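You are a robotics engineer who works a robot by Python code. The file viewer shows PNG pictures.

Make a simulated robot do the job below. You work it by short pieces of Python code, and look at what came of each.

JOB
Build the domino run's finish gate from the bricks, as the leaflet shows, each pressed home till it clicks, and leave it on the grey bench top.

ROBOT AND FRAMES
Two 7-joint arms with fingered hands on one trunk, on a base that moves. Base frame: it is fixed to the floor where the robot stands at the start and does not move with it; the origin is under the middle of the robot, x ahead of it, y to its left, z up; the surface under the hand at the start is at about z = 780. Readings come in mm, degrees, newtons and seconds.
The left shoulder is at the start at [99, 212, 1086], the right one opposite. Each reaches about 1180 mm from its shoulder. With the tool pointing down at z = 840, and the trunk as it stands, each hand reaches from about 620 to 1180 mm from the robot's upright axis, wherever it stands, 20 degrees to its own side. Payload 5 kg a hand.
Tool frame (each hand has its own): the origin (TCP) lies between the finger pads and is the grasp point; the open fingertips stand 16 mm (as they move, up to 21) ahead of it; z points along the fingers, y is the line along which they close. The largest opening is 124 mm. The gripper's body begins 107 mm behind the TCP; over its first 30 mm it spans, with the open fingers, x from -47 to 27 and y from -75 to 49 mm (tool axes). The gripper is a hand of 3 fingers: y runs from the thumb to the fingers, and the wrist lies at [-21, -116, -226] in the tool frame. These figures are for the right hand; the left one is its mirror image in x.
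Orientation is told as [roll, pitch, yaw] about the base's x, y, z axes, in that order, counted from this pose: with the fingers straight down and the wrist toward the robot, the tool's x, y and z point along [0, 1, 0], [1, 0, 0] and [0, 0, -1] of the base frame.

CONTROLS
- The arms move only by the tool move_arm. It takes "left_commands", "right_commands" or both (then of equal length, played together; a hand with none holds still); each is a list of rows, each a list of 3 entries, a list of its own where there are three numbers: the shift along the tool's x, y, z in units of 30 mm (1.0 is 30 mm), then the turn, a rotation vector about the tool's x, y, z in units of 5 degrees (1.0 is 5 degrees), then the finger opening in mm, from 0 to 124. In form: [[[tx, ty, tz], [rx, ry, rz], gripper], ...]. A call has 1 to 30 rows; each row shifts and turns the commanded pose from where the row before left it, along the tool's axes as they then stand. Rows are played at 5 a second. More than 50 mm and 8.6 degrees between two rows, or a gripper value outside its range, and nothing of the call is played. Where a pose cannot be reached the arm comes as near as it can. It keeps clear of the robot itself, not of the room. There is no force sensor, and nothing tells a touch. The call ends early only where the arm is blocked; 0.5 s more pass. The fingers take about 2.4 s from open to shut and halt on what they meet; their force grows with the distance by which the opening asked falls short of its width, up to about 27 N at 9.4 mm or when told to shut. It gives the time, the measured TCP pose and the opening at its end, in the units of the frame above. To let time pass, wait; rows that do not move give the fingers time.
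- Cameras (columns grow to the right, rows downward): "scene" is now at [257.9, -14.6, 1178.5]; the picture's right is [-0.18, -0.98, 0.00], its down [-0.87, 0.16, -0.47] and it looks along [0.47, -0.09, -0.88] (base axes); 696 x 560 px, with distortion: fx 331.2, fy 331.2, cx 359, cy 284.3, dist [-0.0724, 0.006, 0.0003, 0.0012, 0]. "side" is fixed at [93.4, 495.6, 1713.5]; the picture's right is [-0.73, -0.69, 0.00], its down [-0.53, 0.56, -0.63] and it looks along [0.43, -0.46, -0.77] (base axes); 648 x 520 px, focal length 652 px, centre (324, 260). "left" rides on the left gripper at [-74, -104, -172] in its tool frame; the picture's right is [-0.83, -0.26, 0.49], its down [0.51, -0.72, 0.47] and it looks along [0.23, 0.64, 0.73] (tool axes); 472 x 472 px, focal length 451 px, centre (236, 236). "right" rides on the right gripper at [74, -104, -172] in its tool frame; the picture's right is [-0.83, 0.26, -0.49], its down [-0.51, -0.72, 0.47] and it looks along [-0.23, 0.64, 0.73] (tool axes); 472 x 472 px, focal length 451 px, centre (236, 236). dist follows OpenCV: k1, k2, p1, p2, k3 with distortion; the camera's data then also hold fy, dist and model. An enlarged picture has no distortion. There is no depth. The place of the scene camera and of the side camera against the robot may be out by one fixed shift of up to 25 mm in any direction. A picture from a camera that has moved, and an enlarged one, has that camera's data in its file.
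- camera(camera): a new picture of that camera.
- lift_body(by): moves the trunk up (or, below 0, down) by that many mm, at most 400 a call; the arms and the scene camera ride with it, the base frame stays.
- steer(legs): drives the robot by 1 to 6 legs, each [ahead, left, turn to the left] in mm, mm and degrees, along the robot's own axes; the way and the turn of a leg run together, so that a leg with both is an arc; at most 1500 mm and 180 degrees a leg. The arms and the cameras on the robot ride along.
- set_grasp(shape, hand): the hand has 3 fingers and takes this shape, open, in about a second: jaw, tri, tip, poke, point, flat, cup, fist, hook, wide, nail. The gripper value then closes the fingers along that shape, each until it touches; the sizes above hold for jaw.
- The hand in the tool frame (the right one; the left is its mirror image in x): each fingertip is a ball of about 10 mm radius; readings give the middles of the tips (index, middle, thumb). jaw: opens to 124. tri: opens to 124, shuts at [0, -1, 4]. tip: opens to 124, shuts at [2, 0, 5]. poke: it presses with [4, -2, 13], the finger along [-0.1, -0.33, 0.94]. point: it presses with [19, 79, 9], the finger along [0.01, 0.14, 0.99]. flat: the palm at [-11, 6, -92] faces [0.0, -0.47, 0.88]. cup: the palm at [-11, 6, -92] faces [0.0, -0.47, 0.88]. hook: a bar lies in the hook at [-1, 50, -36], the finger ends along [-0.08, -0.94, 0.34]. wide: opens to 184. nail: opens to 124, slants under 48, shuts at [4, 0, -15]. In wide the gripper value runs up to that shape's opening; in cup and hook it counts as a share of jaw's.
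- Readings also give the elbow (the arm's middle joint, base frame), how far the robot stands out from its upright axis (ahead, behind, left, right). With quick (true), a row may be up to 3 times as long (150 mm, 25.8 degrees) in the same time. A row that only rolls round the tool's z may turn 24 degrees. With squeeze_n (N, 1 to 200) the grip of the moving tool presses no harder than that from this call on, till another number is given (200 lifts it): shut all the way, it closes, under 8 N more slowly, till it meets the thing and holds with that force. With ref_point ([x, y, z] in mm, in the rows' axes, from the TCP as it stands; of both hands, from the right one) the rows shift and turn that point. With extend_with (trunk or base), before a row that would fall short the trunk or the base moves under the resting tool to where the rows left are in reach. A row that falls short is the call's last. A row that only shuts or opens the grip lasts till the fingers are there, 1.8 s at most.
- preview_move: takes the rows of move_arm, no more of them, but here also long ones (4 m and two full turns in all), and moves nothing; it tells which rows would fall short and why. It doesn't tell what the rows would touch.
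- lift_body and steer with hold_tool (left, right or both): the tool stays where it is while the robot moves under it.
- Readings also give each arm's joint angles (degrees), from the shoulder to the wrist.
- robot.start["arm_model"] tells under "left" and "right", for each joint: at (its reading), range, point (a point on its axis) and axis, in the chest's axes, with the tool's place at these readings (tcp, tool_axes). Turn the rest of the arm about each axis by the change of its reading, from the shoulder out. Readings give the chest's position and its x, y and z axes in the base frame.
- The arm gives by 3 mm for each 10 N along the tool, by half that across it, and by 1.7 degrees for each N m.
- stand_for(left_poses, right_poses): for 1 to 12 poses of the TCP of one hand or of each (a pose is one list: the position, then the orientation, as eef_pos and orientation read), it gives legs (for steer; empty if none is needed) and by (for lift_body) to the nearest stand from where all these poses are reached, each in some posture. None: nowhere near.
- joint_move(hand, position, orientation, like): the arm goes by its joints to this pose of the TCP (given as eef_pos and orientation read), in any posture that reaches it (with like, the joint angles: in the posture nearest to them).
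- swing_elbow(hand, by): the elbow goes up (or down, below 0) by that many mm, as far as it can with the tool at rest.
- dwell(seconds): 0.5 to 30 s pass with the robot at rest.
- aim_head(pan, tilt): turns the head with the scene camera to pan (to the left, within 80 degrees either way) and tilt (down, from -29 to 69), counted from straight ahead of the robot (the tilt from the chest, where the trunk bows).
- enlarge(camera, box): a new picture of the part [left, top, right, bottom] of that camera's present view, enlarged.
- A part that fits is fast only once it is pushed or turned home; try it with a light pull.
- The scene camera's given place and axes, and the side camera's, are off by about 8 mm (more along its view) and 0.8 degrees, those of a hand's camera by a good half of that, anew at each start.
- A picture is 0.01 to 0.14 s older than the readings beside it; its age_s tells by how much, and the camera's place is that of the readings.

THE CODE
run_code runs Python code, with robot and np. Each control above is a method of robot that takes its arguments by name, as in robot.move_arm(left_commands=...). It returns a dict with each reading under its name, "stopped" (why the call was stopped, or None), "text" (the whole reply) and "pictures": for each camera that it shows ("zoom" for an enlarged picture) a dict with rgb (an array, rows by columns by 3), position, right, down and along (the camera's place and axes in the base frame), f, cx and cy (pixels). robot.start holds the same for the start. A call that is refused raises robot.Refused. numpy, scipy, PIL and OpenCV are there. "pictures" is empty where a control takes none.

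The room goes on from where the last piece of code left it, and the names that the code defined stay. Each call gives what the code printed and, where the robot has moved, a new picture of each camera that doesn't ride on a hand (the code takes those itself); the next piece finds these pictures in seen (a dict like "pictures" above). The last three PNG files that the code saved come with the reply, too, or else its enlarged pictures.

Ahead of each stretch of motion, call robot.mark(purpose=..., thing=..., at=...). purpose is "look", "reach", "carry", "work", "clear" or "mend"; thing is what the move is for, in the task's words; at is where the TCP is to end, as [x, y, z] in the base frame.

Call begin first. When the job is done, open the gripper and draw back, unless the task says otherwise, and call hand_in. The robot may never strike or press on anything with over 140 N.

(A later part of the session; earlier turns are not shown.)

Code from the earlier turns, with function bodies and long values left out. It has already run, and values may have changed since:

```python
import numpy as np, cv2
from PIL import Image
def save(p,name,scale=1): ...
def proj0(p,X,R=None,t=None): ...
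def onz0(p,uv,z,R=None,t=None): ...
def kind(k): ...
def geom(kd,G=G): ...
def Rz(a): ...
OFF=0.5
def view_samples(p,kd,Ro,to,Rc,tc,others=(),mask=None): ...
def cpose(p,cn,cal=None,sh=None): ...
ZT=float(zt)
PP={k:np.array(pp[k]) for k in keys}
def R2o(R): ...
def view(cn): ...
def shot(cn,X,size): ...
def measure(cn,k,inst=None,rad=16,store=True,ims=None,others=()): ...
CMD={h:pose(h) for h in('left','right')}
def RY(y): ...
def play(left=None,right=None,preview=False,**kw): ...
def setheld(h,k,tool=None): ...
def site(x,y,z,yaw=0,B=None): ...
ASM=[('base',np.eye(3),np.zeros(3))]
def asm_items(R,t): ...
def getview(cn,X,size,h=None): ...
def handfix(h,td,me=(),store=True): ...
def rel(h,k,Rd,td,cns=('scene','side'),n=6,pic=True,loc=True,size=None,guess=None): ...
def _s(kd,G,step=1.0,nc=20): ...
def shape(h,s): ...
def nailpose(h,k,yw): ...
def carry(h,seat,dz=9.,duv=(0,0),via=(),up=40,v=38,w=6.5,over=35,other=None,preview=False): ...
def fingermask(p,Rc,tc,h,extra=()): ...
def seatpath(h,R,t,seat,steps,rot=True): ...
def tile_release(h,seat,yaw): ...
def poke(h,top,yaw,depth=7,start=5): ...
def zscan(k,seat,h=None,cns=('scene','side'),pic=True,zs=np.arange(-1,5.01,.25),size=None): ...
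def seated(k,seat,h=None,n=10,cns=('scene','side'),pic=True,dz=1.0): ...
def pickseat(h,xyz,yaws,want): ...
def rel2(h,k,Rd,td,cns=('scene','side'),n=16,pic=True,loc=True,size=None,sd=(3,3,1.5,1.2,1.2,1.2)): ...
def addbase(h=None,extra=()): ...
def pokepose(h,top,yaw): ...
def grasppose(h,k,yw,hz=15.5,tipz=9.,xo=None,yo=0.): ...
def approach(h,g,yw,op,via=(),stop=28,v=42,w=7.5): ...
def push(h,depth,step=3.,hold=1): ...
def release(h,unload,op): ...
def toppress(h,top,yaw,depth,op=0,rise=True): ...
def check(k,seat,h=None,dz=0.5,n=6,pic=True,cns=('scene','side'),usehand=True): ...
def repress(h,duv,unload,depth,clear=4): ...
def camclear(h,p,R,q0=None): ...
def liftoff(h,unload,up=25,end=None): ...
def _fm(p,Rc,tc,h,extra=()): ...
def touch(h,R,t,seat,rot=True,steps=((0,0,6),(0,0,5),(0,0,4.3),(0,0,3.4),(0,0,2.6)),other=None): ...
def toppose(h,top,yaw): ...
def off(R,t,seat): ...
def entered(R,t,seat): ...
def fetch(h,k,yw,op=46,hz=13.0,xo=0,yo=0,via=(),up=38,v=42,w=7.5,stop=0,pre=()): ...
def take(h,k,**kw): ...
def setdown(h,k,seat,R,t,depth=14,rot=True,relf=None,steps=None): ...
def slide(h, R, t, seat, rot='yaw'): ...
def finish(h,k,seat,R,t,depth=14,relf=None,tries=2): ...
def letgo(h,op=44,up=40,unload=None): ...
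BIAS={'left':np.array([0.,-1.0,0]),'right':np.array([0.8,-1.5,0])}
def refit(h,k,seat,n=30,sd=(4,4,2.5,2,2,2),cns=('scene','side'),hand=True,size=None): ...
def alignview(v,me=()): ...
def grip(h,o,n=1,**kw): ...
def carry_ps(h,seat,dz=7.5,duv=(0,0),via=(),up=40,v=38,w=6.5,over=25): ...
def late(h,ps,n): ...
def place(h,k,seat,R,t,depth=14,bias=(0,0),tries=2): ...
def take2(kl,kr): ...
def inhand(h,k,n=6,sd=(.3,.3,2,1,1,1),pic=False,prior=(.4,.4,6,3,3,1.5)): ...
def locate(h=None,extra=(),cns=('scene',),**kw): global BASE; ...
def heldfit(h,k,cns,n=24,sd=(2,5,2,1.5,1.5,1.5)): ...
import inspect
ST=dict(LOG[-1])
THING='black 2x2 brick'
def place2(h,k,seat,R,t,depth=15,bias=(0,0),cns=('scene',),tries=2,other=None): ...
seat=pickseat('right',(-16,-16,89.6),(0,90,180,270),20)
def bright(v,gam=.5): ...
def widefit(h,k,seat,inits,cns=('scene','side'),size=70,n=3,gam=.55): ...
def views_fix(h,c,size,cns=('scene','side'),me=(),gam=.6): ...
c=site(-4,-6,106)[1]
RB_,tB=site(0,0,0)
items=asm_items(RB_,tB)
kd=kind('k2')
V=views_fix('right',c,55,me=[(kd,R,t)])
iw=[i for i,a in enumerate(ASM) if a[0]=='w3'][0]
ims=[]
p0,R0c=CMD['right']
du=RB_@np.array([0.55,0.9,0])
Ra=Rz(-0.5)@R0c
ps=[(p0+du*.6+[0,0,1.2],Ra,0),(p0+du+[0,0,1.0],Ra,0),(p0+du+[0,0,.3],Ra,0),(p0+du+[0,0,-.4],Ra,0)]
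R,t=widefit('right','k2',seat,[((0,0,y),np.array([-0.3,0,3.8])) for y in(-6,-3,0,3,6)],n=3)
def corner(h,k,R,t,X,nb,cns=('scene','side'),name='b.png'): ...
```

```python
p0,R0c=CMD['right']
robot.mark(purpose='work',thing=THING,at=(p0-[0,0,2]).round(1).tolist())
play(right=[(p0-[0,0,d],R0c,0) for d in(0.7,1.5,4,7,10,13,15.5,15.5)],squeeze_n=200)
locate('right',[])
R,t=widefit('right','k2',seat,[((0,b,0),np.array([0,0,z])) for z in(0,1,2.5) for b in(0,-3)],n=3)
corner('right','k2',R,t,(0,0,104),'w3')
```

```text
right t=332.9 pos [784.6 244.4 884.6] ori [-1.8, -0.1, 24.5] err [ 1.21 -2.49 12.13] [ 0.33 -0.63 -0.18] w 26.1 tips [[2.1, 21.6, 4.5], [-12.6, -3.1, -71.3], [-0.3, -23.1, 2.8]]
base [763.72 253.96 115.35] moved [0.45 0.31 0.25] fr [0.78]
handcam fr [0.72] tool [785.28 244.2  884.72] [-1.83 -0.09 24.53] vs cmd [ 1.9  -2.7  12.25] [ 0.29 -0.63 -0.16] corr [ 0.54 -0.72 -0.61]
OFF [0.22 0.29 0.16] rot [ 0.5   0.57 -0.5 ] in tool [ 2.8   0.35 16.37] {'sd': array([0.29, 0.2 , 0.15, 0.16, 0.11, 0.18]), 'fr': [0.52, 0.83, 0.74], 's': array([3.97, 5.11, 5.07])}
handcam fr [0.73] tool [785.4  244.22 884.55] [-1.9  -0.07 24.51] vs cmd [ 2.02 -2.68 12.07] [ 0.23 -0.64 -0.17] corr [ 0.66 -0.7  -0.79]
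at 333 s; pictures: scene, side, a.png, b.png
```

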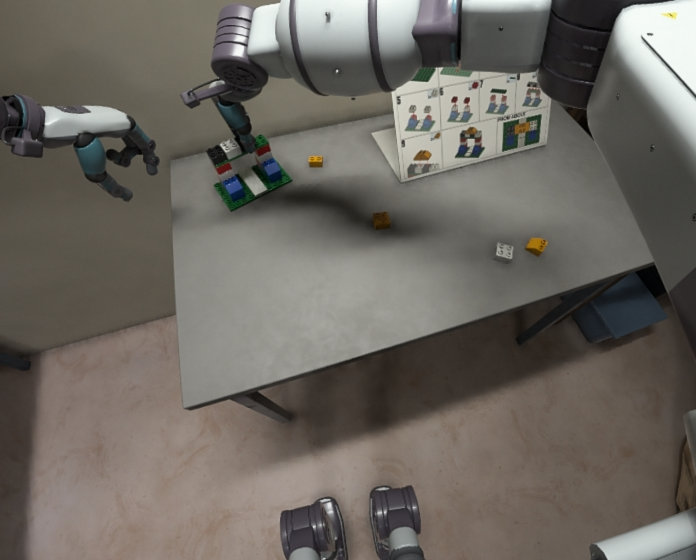

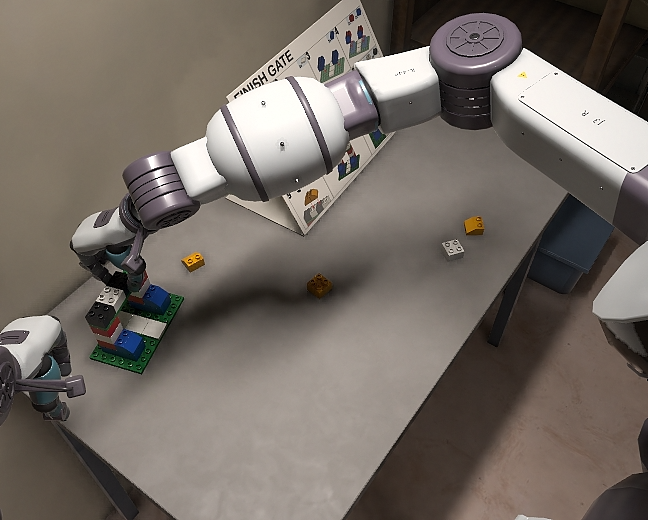

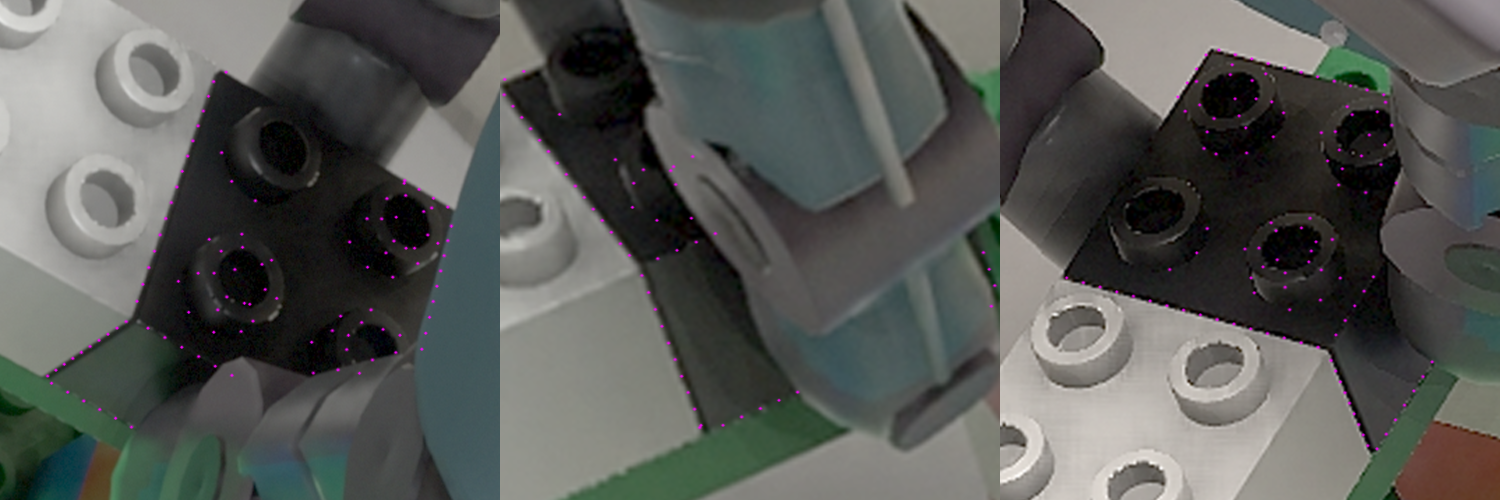

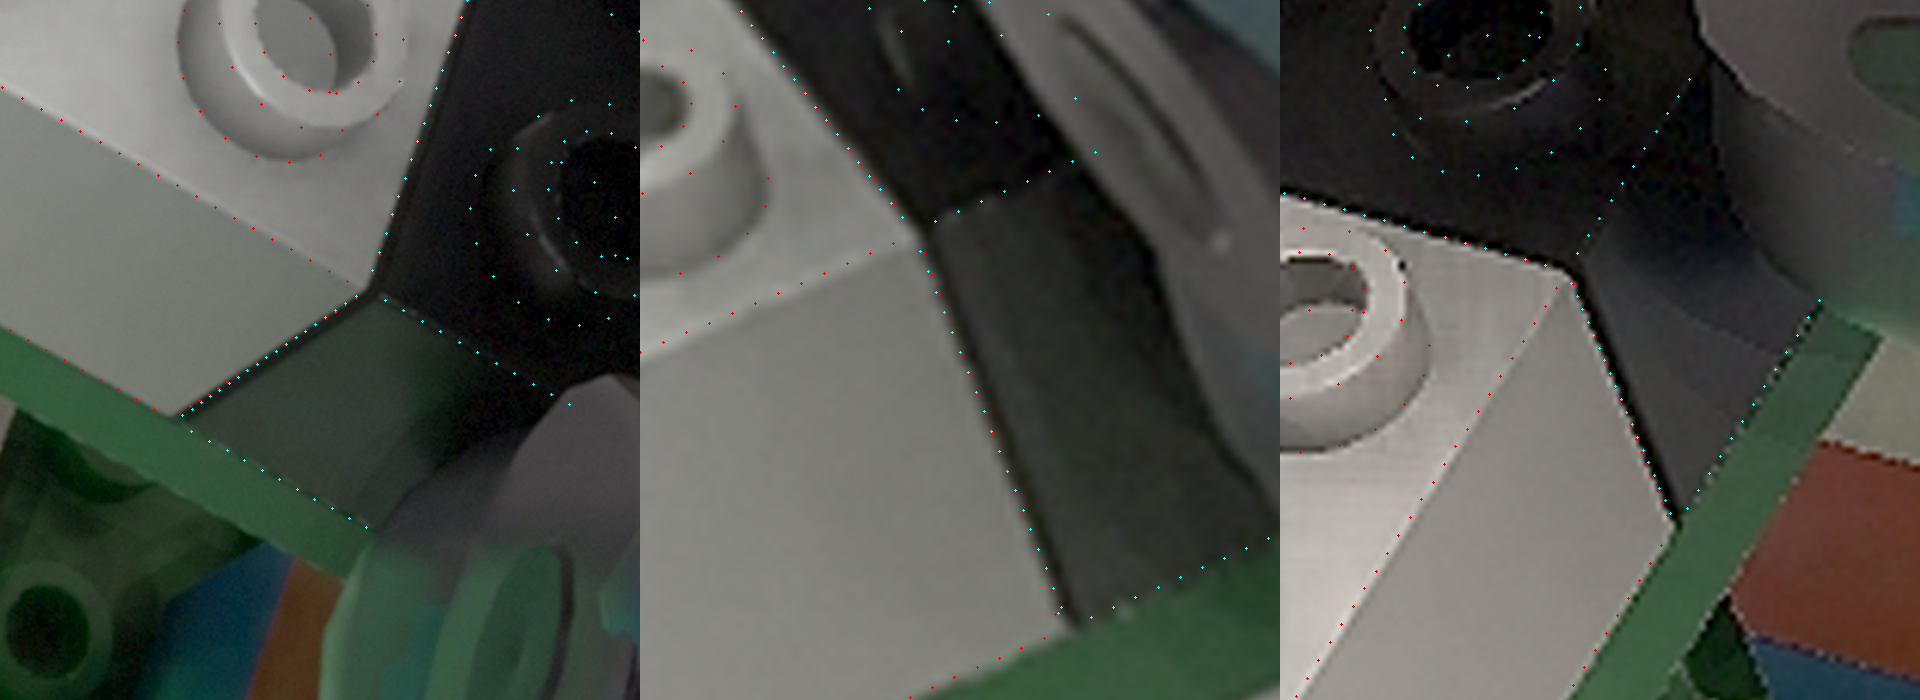

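```python
ASM.append(('k2',*seat))
letgo('right',up=0)
THING='white 2x2 brick'
yk=PP['w4'][2]
psr,g=fetch('right','w4',yk,op=46,hz=12.8,xo=1.3,up=40,via=[(np.array([680,110,925.]),32,None)],stop=24)
print(len(psr),play(right=psr,preview=True)[:260]); print([camclear('right',p,Rr) for p,Rr,_ in psr[::4]])
```

```text
right t=334.8 pos [783.2 245.2 885.2] ori [-1.7, 0.7, 24.6] err [-0.19 -1.69  0.95] [ 0.09  0.14 -0.09] w 45.8 tips [[1.0, 31.8, 5.7], [-13.9, -5.6, -58.0], [0.4, -33.7, 3.5]]
19 every row is in reach
right fingertips at the last pose, as now bent (base frame): [[485.0, -219.0, 815.0], [479.0, -259.0, 878.0], [454.0, -277.0, 817.0]]
[(array([110.,  20., -91.,  83.,  56., -60.,  46.]), True, 43, 110, array([ 457., -191., 1168.])), (array([111.,  38., -90., 104.,  59., -58.,  42.]), True, 40, 110, array([ 393., -329., 1179.])), (array([108.,  58., -90., 116.,  68., -49.,  22.]), True, 28, 110, array([ 278., -447., 1179.])), (array([105.,  76., -91., 119.,  88., -43., -13.]), True, 25, 110, array([ 143., -516., 1195.])), (array([101.,  87., -93., 116., 108., -43., -47.]), True, 28, 106, array([  53., -536., 1210.]))]
at 335 s; pictures: scene, side
```

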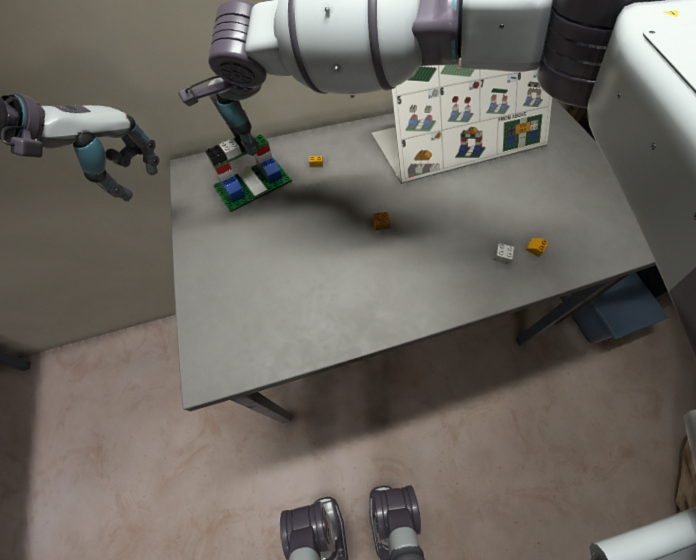

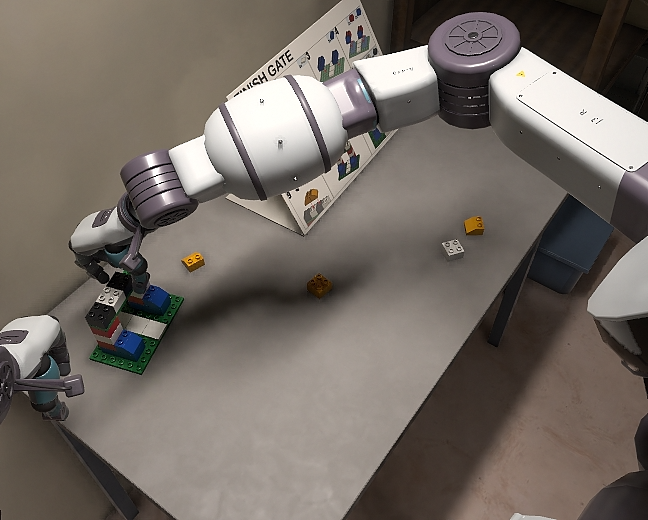

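```python
robot.mark(purpose='reach',thing=THING,at=g.round(1).tolist())
play(right=psr)
x=measure('right','w4',store=False)
d=np.zeros(3)
if x is not None and np.hypot(*(x[:2]-PP['w4'][:2]))<4: d[:2]=(x[:2]-PP['w4'][:2])*0.5
g=g+d; PP['w4'][:2]+=d[:2]
play(right=[(g+[0,0,dd],RY(yk),46) for dd in(14,6,1.5,0)])
setheld('right','w4',(g+BIAS['right'],RY(yk)))
grip('right',0,squeeze_n=9)
if ST['right_width']>31: grip('right',0,n=2,squeeze_n=9)
inhand('right','w4',n=8,sd=(1,1,1,1,1,1),pic=True)
a=[x for x in ASM if x[0]=='k2'][0]; check('k2',a[1:],None,dz=0.3,pic=False)
p=shot('side',site(0,-16,93)[1],150); save(p,'b.png',1.5)
```

```text
right t=339.2 pos [ 470.2 -248.1  819.1] ori [0.1, -0.2, 61.5] err [ 0.45 -1.63 -0.41] [ 0.22 -0.01 -0.07] w 47.5 tips [[0.6, 33.4, 4.7], [-13.0, -5.7, -57.5], [0.6, -33.7, 3.4]]
right w4 score 5.3 d [-0.07 -0.29  0.07] dz 0.3 e 0.32 fr 0.71
right t=340.2 pos [ 469.4 -247.   797.2] ori [0.1, -0.1, 61.5] err [-0.32 -0.39  1.69] [ 0.14  0.04 -0.07] w 47.5 tips [[0.6, 33.4, 4.7], [-13.0, -5.7, -57.5], [0.6, -33.7, 3.4]]
right t=342.0 pos [ 469.3 -247.1  797.5] ori [0.1, -0.2, 61.5] err [-0.42 -0.49  1.99] [ 0.22 -0.01 -0.07] w 27.3 tips [[2.4, 22.5, 4.3], [-13.4, -4.4, -63.1], [0.1, -25.2, 3.6]]
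held w4 [ 467.78 -247.36  778.29] [-0.27  0.39 63.39] in tool [ 2.69 -0.2  17.82] [0.61]
base [762.71 254.8  115.4 ] moved [-1.01  0.84  0.05] fr [0.8]
SEAT k2 off [0.04 0.12 0.15] rot [-0.13  0.67 -0.4 ] fr [0.83, 0.76]
at 342 s; pictures: scene, side, a.png, b.png
```

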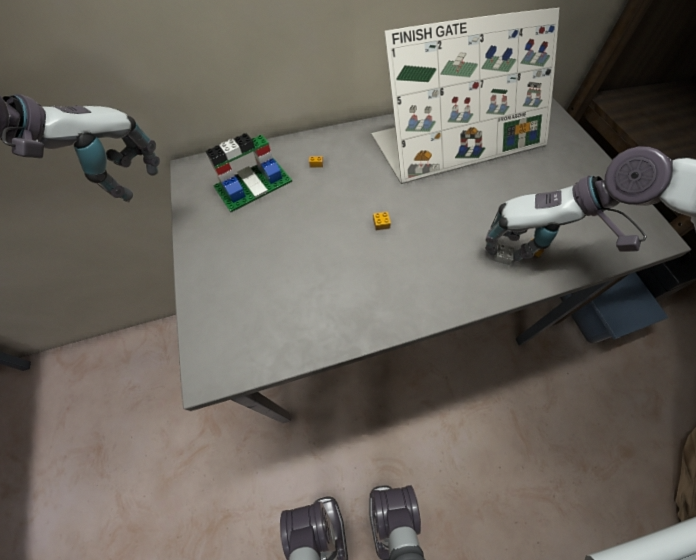

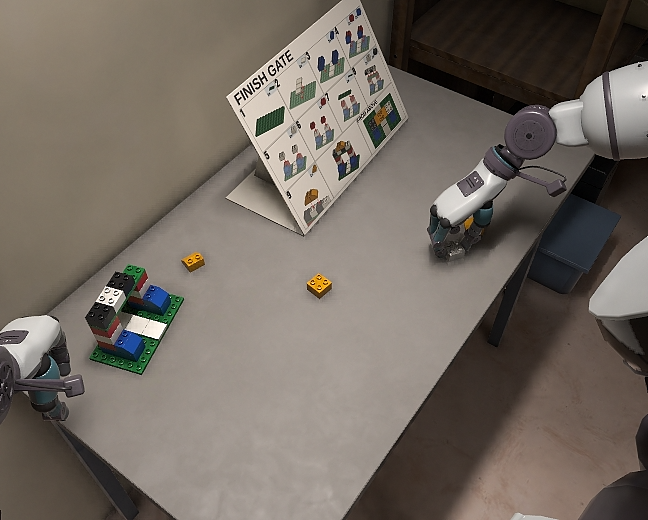

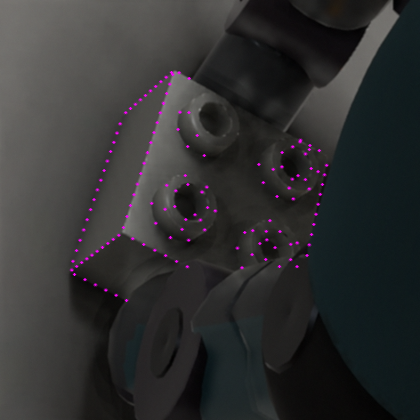

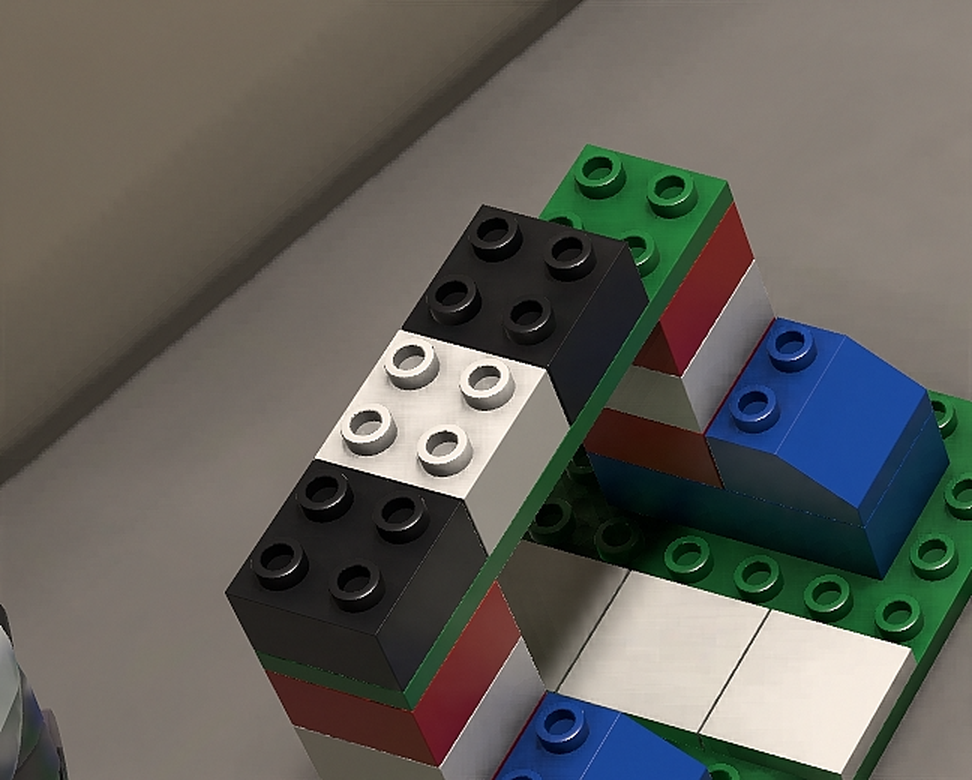

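```python
seat=pickseat('right',(-48,-16,89.6),(0,90,180,270),24)
psr=carry_ps('right',seat,dz=8.5,duv=(-7,0),via=[(np.array([690,100,922.]),32,None)])
print(len(psr),psr[-1][0],R2o(psr[-1][1]),play(right=psr,preview=True)[:60])
play(right=psr)
R,t=rel('right','w4',*seat,n=16)
```

```text
23 [801.39 210.53 894.42] [ 0.25 -0.36 23.59] every row is in reach
right fingertips at the last pose, as 
right t=347.0 pos [801.2 208.9 896.2] ori [0.3, -0.3, 23.5] err [-0.19 -1.63  1.78] [ 0.02  0.07 -0.09] w 28.2 tips [[2.5, 21.8, 4.9], [-12.5, -1.2, -70.7], [0.3, -25.2, 3.1]]
base [762.59 254.63 115.4 ] moved [-0.13 -0.18 -0.01] fr [0.79]
handcam fr [0.73] tool [802.1  208.71 895.51] [ 0.16 -0.44 23.45] vs cmd [ 0.71 -1.82  1.09] [-0.05 -0.11 -0.14] corr [-0.39 -0.44 -0.67]
OFF (u,v,z) [-7.66  0.05  9.31] rot [-0.12 -0.44 -2.4 ] in tool [ 2.71 -0.28 18.09] fr [0.66, 0.73, 0.88] sd [0.13 0.05 0.14]
at 347 s; pictures: scene, side, a.png
```

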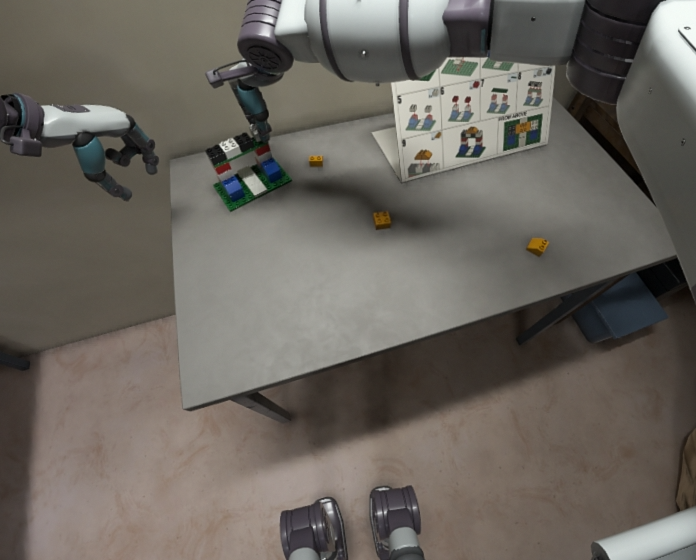

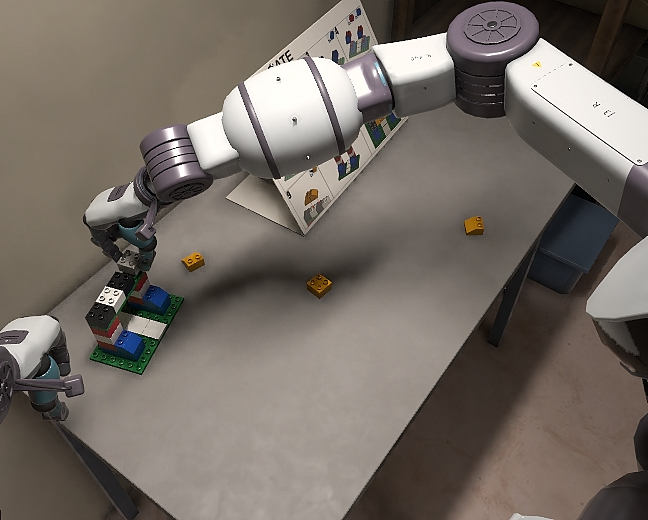

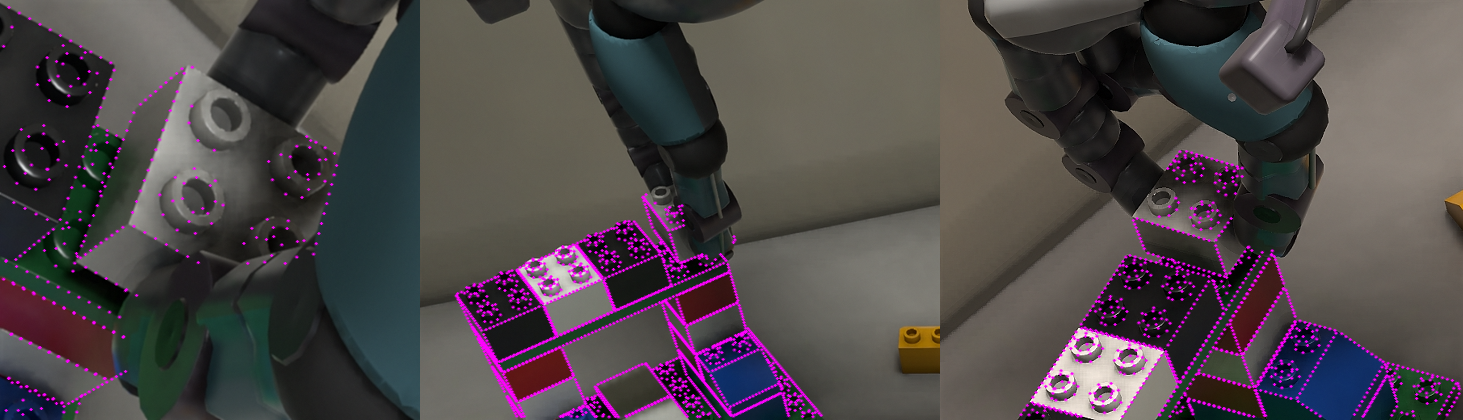

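```python
touch('right',R,t,seat,steps=[(-3.5,0,8),(-0.8,0,6.6),(0,0,5.8),(0.1,0,5.1),(0.1,0,4.3),(0.1,0,3.4),(0,0,2.6)])
R,t=rel('right','w4',*seat,n=10)
corner('right','w4',R,t,(-32,0,106),'k2')
```

```text
right t=348.8 pos [797.8 216.5 891.1] ori [-0.2, 0.0, 26.0] err [-0.42 -1.16  3.37] [-0.12  0.22  0.01] w 28.2 tips [[2.5, 21.8, 4.9], [-12.5, -1.2, -70.7], [-0.2, -25.1, 3.0]]
base [762.79 254.84 115.39] moved [ 0.21  0.22 -0.  ] fr [0.79]
handcam fr [0.73] tool [798.85 215.38 890.03] [-0.25 -0.2  25.95] vs cmd [ 0.63 -2.28  2.3 ] [-0.07  0.01 -0.04] corr [-0.15  0.14  0.15]
OFF (u,v,z) [-0.62  0.96  4.31] rot [ 0.03 -0.48  1.28] in tool [ 2.57 -0.65 17.59] fr [0.61, 0.84, 0.86] sd [0.13 0.08 0.15]
handcam fr [0.73] tool [798.83 215.4  890.06] [-0.25 -0.22 25.95] vs cmd [ 0.61 -2.27  2.33] [-0.07 -0.   -0.04] corr [-0.18  0.16  0.18]
at 349 s; pictures: scene, side, a.png, b.png
```

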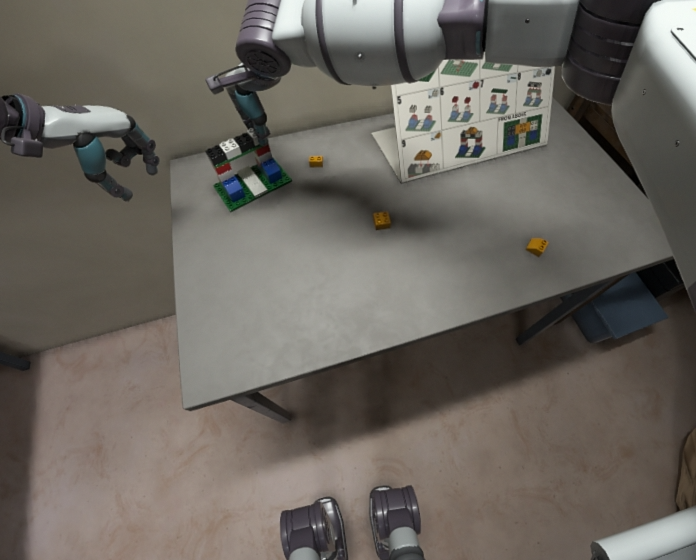

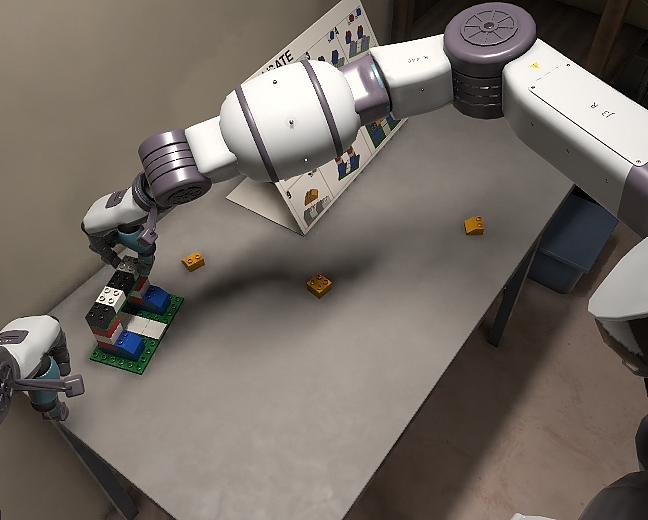

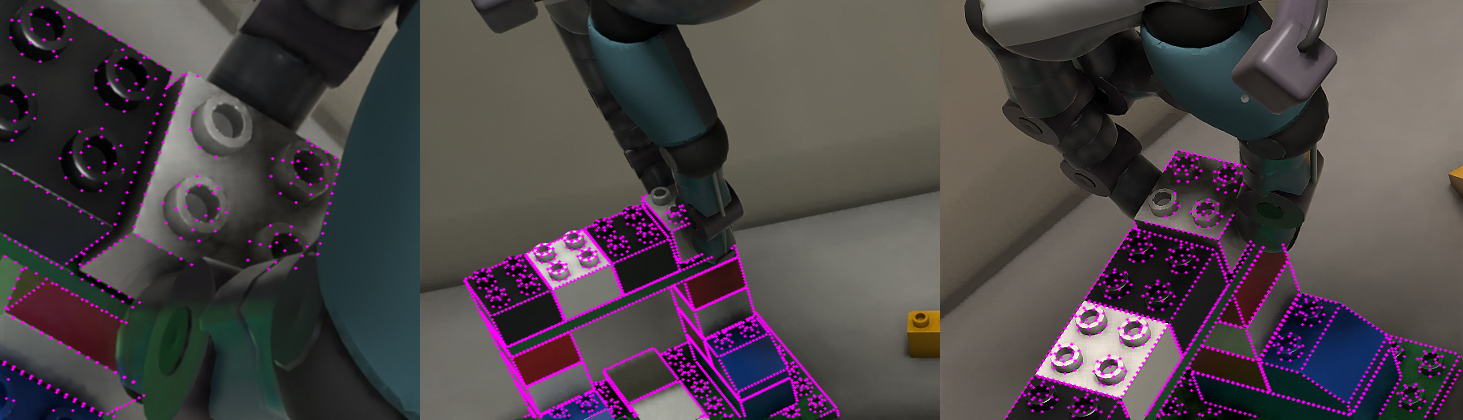

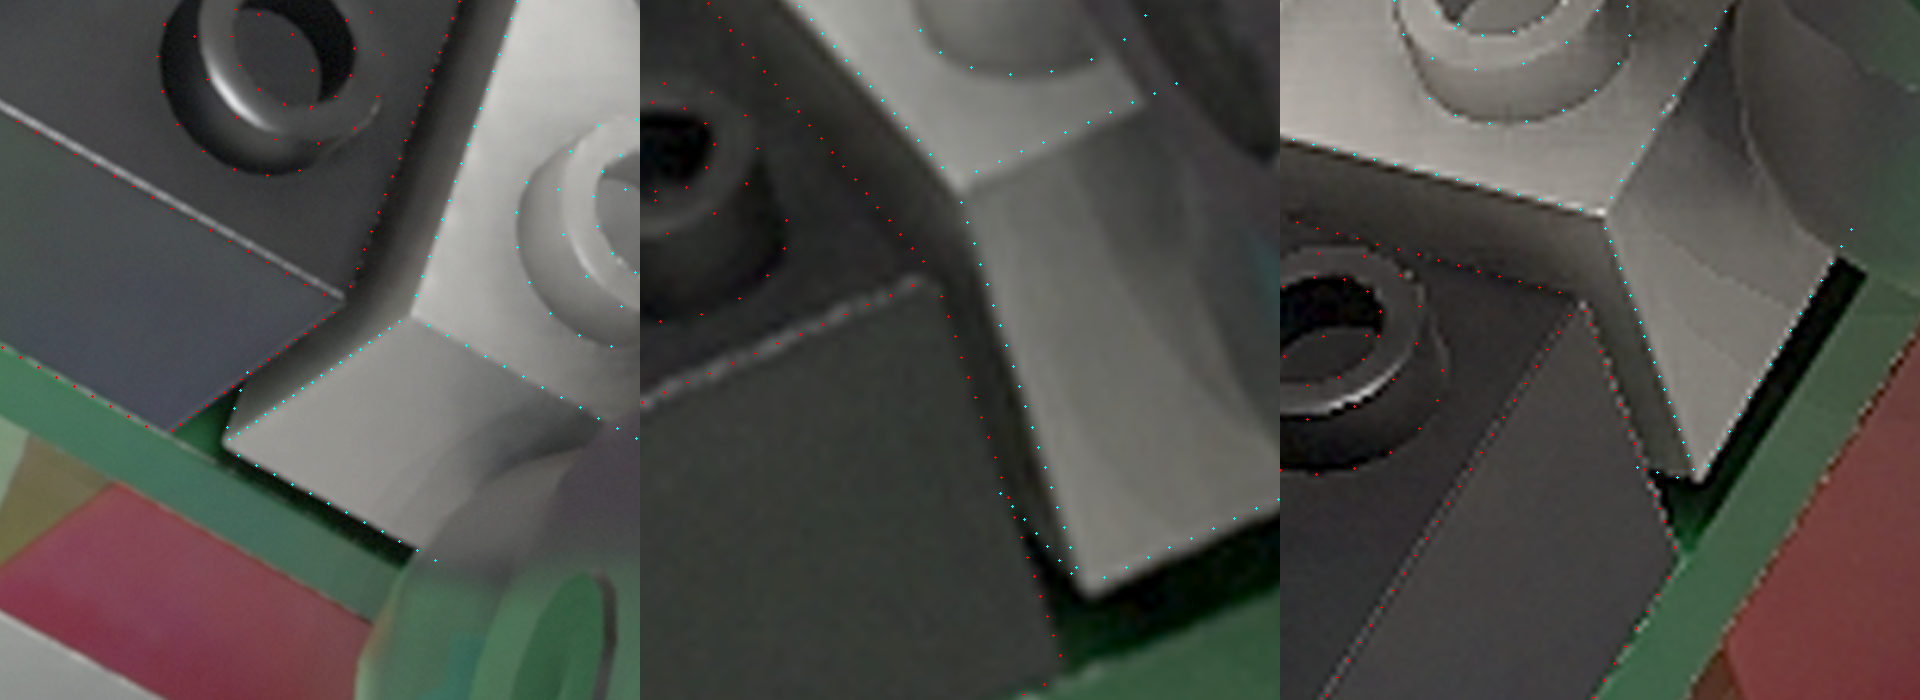

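```python
e,er=off(R,t,seat); z=e[2]
ps=seatpath('right',R,t,seat,[(-0.2,0.3,z+1.2),(0,0,z+1.0),(0,0,z+0.3),(0,0,z-0.4)],rot='yaw')
robot.mark(purpose='carry',thing=THING,at=ps[-1][0].round(1).tolist()); play(right=ps)
R,t=rel('right','w4',*seat,n=10,pic=False)
corner('right','w4',R,t,(-32,0,106),'k2'); print(entered(R,t,seat))
```

```text
right t=349.6 pos [798.5 217.3 889.8] ori [-0.2, -0.2, 24.9] err [-0.28 -1.3   2.47] [-0.03  0.04  0.19] w 28.2 tips [[2.5, 21.8, 4.9], [-12.5, -1.2, -70.7], [-0.2, -25.1, 3.0]]
base [763.39 254.47 115.79] moved [ 0.6  -0.37  0.39] fr [0.79]
handcam fr [0.74] tool [799.93 216.18 889.26] [-0.22 -0.18 24.91] vs cmd [ 1.15 -2.42  1.92] [-0.06  0.05  0.2 ] corr [ 0.06 -1.45 -0.3 ]
OFF (u,v,z) [0.04 0.25 3.58] rot [-0.09 -0.18 -0.1 ] in tool [ 2.47 -0.59 17.55] fr [0.64, 0.84, 0.89] sd [0.13 0.08 0.15]
handcam fr [0.72] tool [799.87 216.2  889.32] [-0.22 -0.19 24.9 ] vs cmd [ 1.09 -2.4   1.99] [-0.06  0.04  0.19] corr [-0.01 -1.43 -0.24]
True
at 350 s; pictures: scene, side, b.png
```

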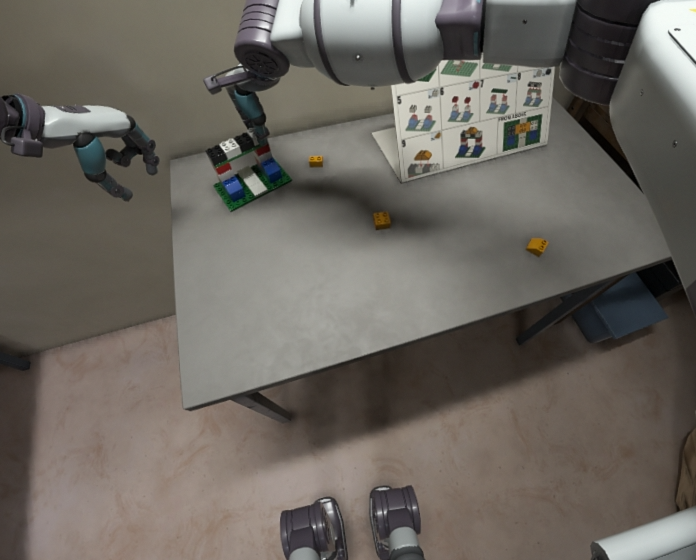

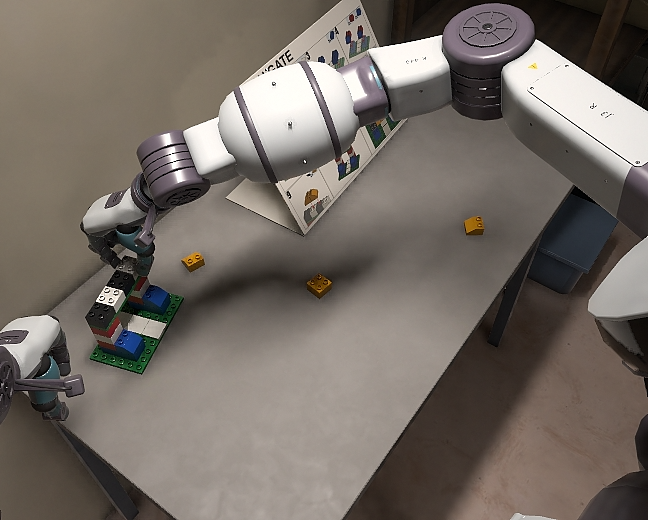

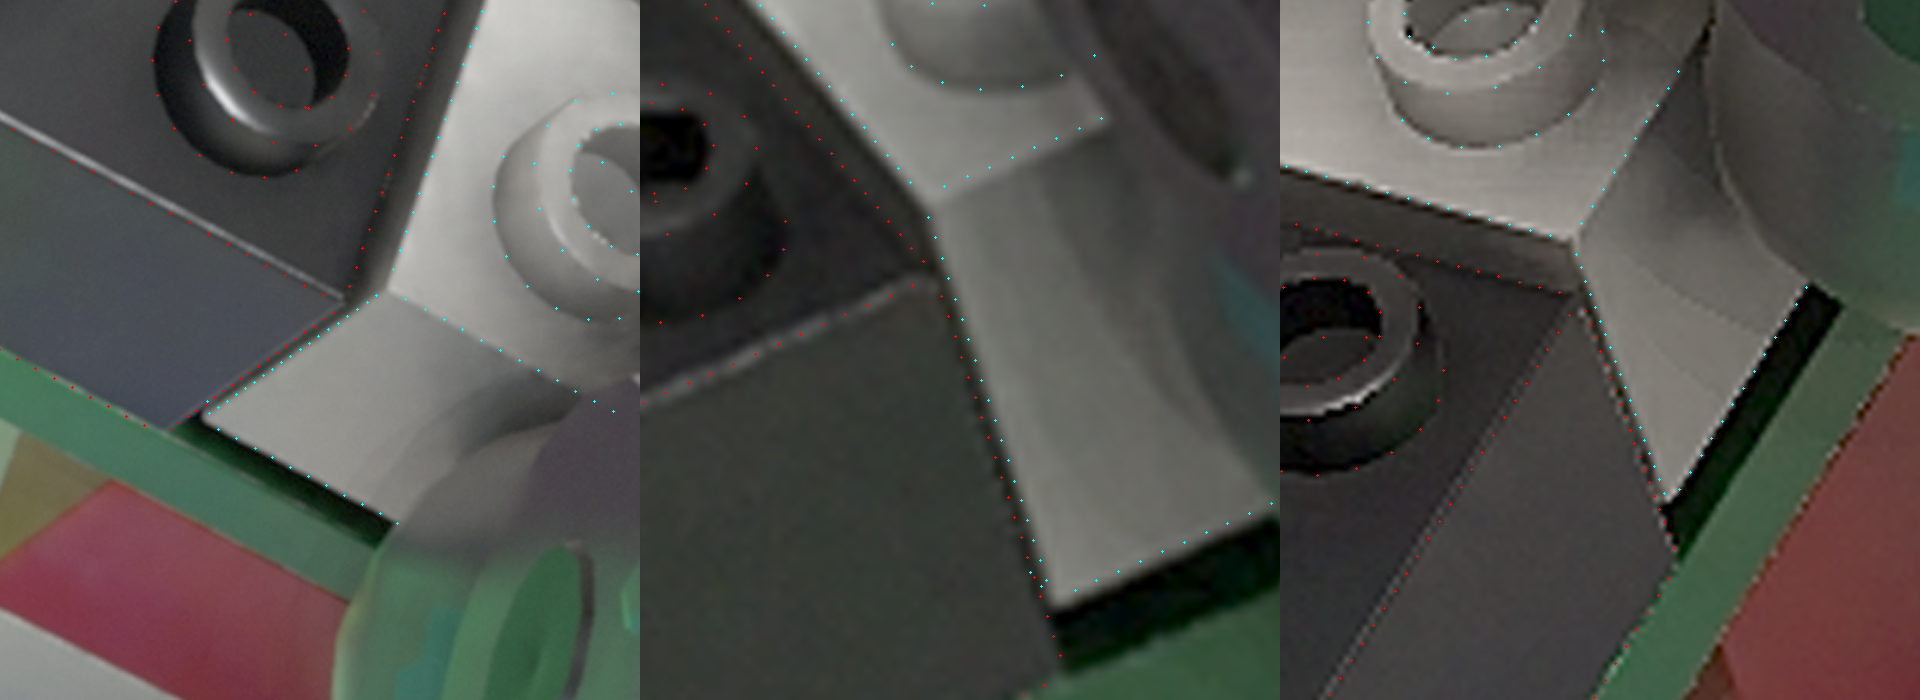

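```python
def pushfull(h,depth=15.5):
    p0,R0c=CMD[h]; robot.mark(purpose='work',thing=THING,at=(p0-[0,0,2]).round(1).tolist())
    play(**{h:[(p0-[0,0,d],R0c,0) for d in(0.7,1.5,4,7,10,13,depth,depth)]},squeeze_n=200)
pushfull('right')
R,t=rel('right','w4',*seat,n=10,pic=False)
corner('right','w4',R,t,(-32,0,104),'k2')
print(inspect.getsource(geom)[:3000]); print(kind('os1'))
```

```text
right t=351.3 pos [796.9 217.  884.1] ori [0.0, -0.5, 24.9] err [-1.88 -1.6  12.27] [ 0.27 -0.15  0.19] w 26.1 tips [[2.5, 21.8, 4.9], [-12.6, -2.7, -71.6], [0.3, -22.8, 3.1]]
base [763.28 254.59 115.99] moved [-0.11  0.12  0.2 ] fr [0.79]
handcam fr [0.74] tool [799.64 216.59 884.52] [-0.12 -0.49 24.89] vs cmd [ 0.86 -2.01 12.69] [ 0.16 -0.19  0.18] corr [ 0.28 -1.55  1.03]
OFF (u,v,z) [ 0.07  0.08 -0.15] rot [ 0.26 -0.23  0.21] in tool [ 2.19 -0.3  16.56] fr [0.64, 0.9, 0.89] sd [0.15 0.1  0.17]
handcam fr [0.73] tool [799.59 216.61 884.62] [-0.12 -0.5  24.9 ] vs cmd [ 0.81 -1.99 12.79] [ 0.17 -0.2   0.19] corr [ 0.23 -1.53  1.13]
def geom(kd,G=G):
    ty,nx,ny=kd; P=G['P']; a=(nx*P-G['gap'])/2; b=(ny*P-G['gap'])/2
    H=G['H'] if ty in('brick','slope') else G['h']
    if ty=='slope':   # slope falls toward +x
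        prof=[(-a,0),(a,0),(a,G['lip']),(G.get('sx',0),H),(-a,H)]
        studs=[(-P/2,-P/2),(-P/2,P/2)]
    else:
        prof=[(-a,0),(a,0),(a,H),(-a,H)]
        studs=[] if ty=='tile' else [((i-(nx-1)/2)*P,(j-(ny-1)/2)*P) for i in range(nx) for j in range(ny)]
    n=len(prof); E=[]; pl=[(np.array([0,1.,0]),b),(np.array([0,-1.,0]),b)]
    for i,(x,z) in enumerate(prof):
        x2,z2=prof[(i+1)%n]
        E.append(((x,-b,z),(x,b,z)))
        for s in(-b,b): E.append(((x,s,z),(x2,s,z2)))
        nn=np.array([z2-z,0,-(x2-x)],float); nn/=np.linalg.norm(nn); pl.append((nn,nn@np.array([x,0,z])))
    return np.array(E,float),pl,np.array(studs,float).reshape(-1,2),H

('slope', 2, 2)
at 351 s; pictures: scene, side, b.png
```

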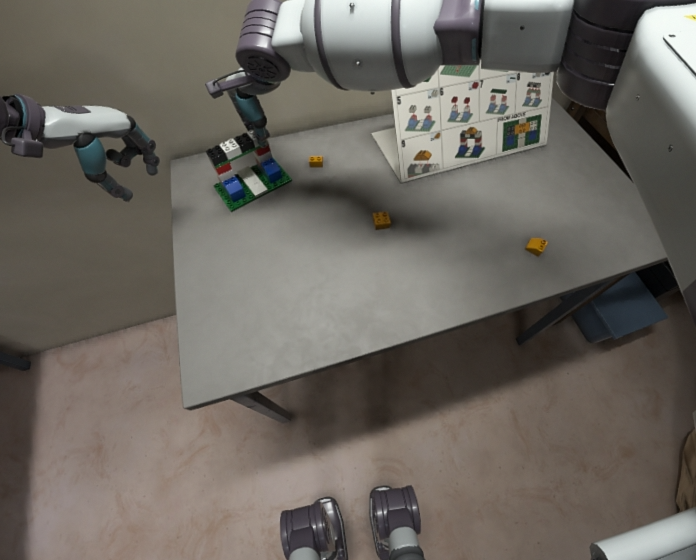

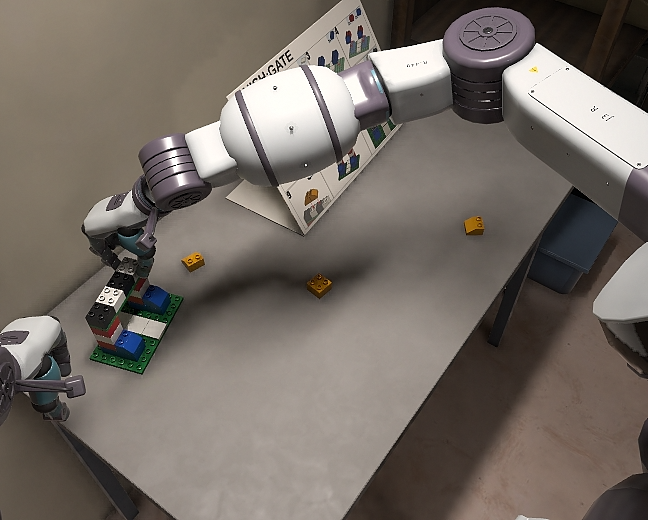

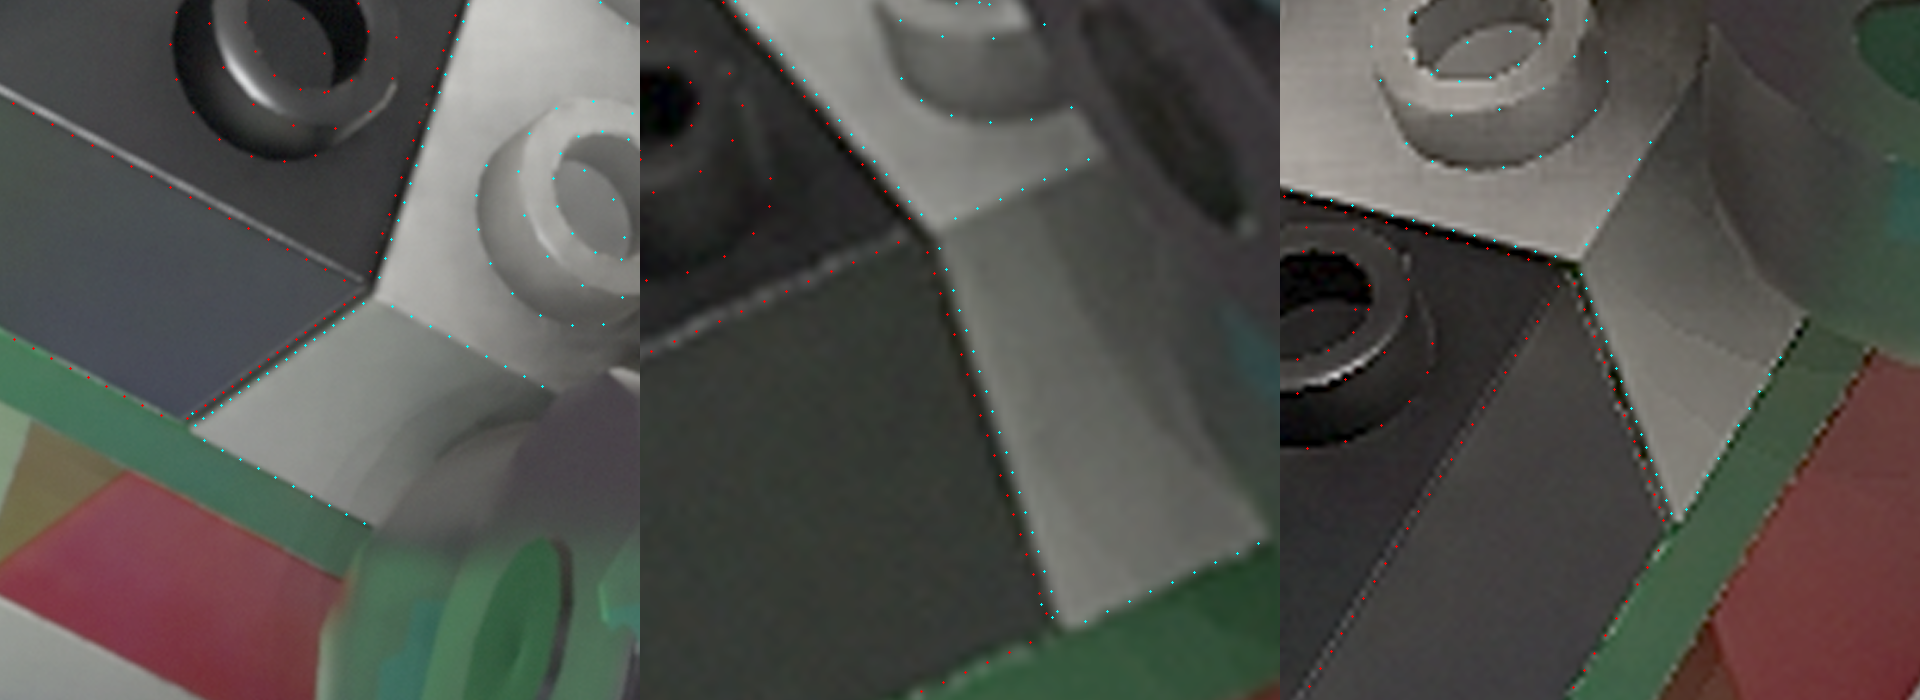

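```python
ASM.append(('w4',*seat))
p=view('scene'); Rc,tc=cpose(p,'scene')
for uv in[(171,159),(300,139),(372,130),(183,409)]:
    print(uv,onz0(p,np.array(uv,float),ZT,Rc,tc))
p=view('side'); Rc,tc=cpose(p,'side')
for uv in[(0,356),(60,305),(160,215),(240,152)]:
    print(uv,onz0(p,np.array(uv,float),ZT,Rc,tc))
g1=grasppose('left','os1',PP['os1'][2]-450,hz=12.3,tipz=4.2,xo=-1); print(g1,camclear('left',g1,RY(PP['os1'][2]-450)))
g2=grasppose('right','os2',PP['os2'][2]+90,hz=12.3,tipz=4.2,xo=1); print(g2,camclear('right',g2,RY(PP['os2'][2]+90)))
r=robot.enlarge(camera='side',box=[0,120,300,360]); Image.fromarray(r['pictures']['zoom']['rgb']).save('a.png')
```

```text
(p, uv, z, R=None, t=None)
(171, 159) [[894.87 463.02 778.51]]
(300, 139) [[902.54 130.89 778.51]]
(372, 130) [[904.57 -60.18 778.51]]
(183, 409) [[276.06 388.15 778.51]]
(0, 356) [[887.87 445.39 778.51]]
(60, 305) [[905.12 319.53 778.51]]
(160, 215) [[949.76  63.97 778.51]]
(240, 152) [[ 972.09 -169.05  778.51]]
[806.77  98.12 795.01] (array([100.,   9., -79.,  41., 109., -71., -77.]), True, 32, 78, array([ 457.,  407., 1091.]))
[ 476.17 -324.59  795.01] (array([ 102.,   72.,  -95.,   91.,  118.,  -87., -120.]), True, 28, 89, array([ 172., -504., 1176.]))
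at 351 s; pictures: a.png
```

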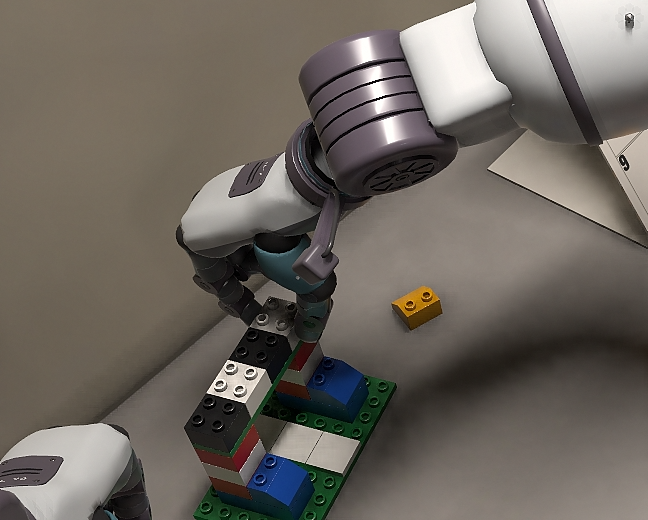

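```python
letgo('right',up=0)
THING='orange slope bricks'
y2=PP['os2'][2]+90; y1=PP['os1'][2]-450
psr,g2=fetch('right','os2',y2,op=46,hz=12.3,xo=1.5+1.0,up=40,via=[(np.array([675,110,925.]),48,None)],stop=24)
psl,g1=fetch('left','os1',y1,op=46,hz=12.3,xo=-1+1.0,up=0,via=[(np.array([725,215,945.]),-75,None),(np.array([800,100,935.]),y1,None)],stop=24)
# slope's fall direction in tool axes
for k,y in(('os1',y1),('os2',y2)): print(k,RY(y).T@Rz(PP[k][2])[:,0])
n=max(len(psr),len(psl)+7); psl=late('left',psl,n)
print(len(psr),len(psl),play(left=psl,right=psr,preview=True)[:60])
print([round(np.linalg.norm(a[0]-b[0])) for a,b in zip(psl,psr)])
for a in psl[6:]: print(a[0].round(0),R2o(a[1])[2].round(0))
```

```text
right t=353.4 pos [798.1 218.6 886.6] ori [-0.1, -0.1, 25.1] err [-0.68  0.    2.28] [0.02 0.17 0.39] w 45.9 tips [[1.3, 31.7, 5.3], [-12.1, -4.8, -57.9], [-0.4, -33.1, 2.9]]
os1 [ 1. -0.  0.]
os2 [-1. -0.  0.]
20 21 every row is in reach
left fingertips at the last pose, as n
[256, 258, 268, 285, 305, 335, 372, 389, 392, 397, 405, 414, 427, 447, 469, 494, 524, 535, 535, 535]
[650. 425. 935.] -35.0
[657. 404. 936.] -39.0
[671. 367. 938.] -46.0
[684. 329. 940.] -53.0
[698. 291. 941.] -60.0
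[711. 254. 943.] -68.0
[726. 217. 944.] -75.0
[746. 182. 942.] -82.0
[768. 149. 939.] -89.0
[790. 116. 936.] -96.0
[802. 100. 913.] -99.0
[804.  99. 873.] -99.0
[805.  99. 843.] -99.0
[805.  99. 829.] -99.0
[805.  99. 819.] -99.0
at 353 s; pictures: scene, side
```

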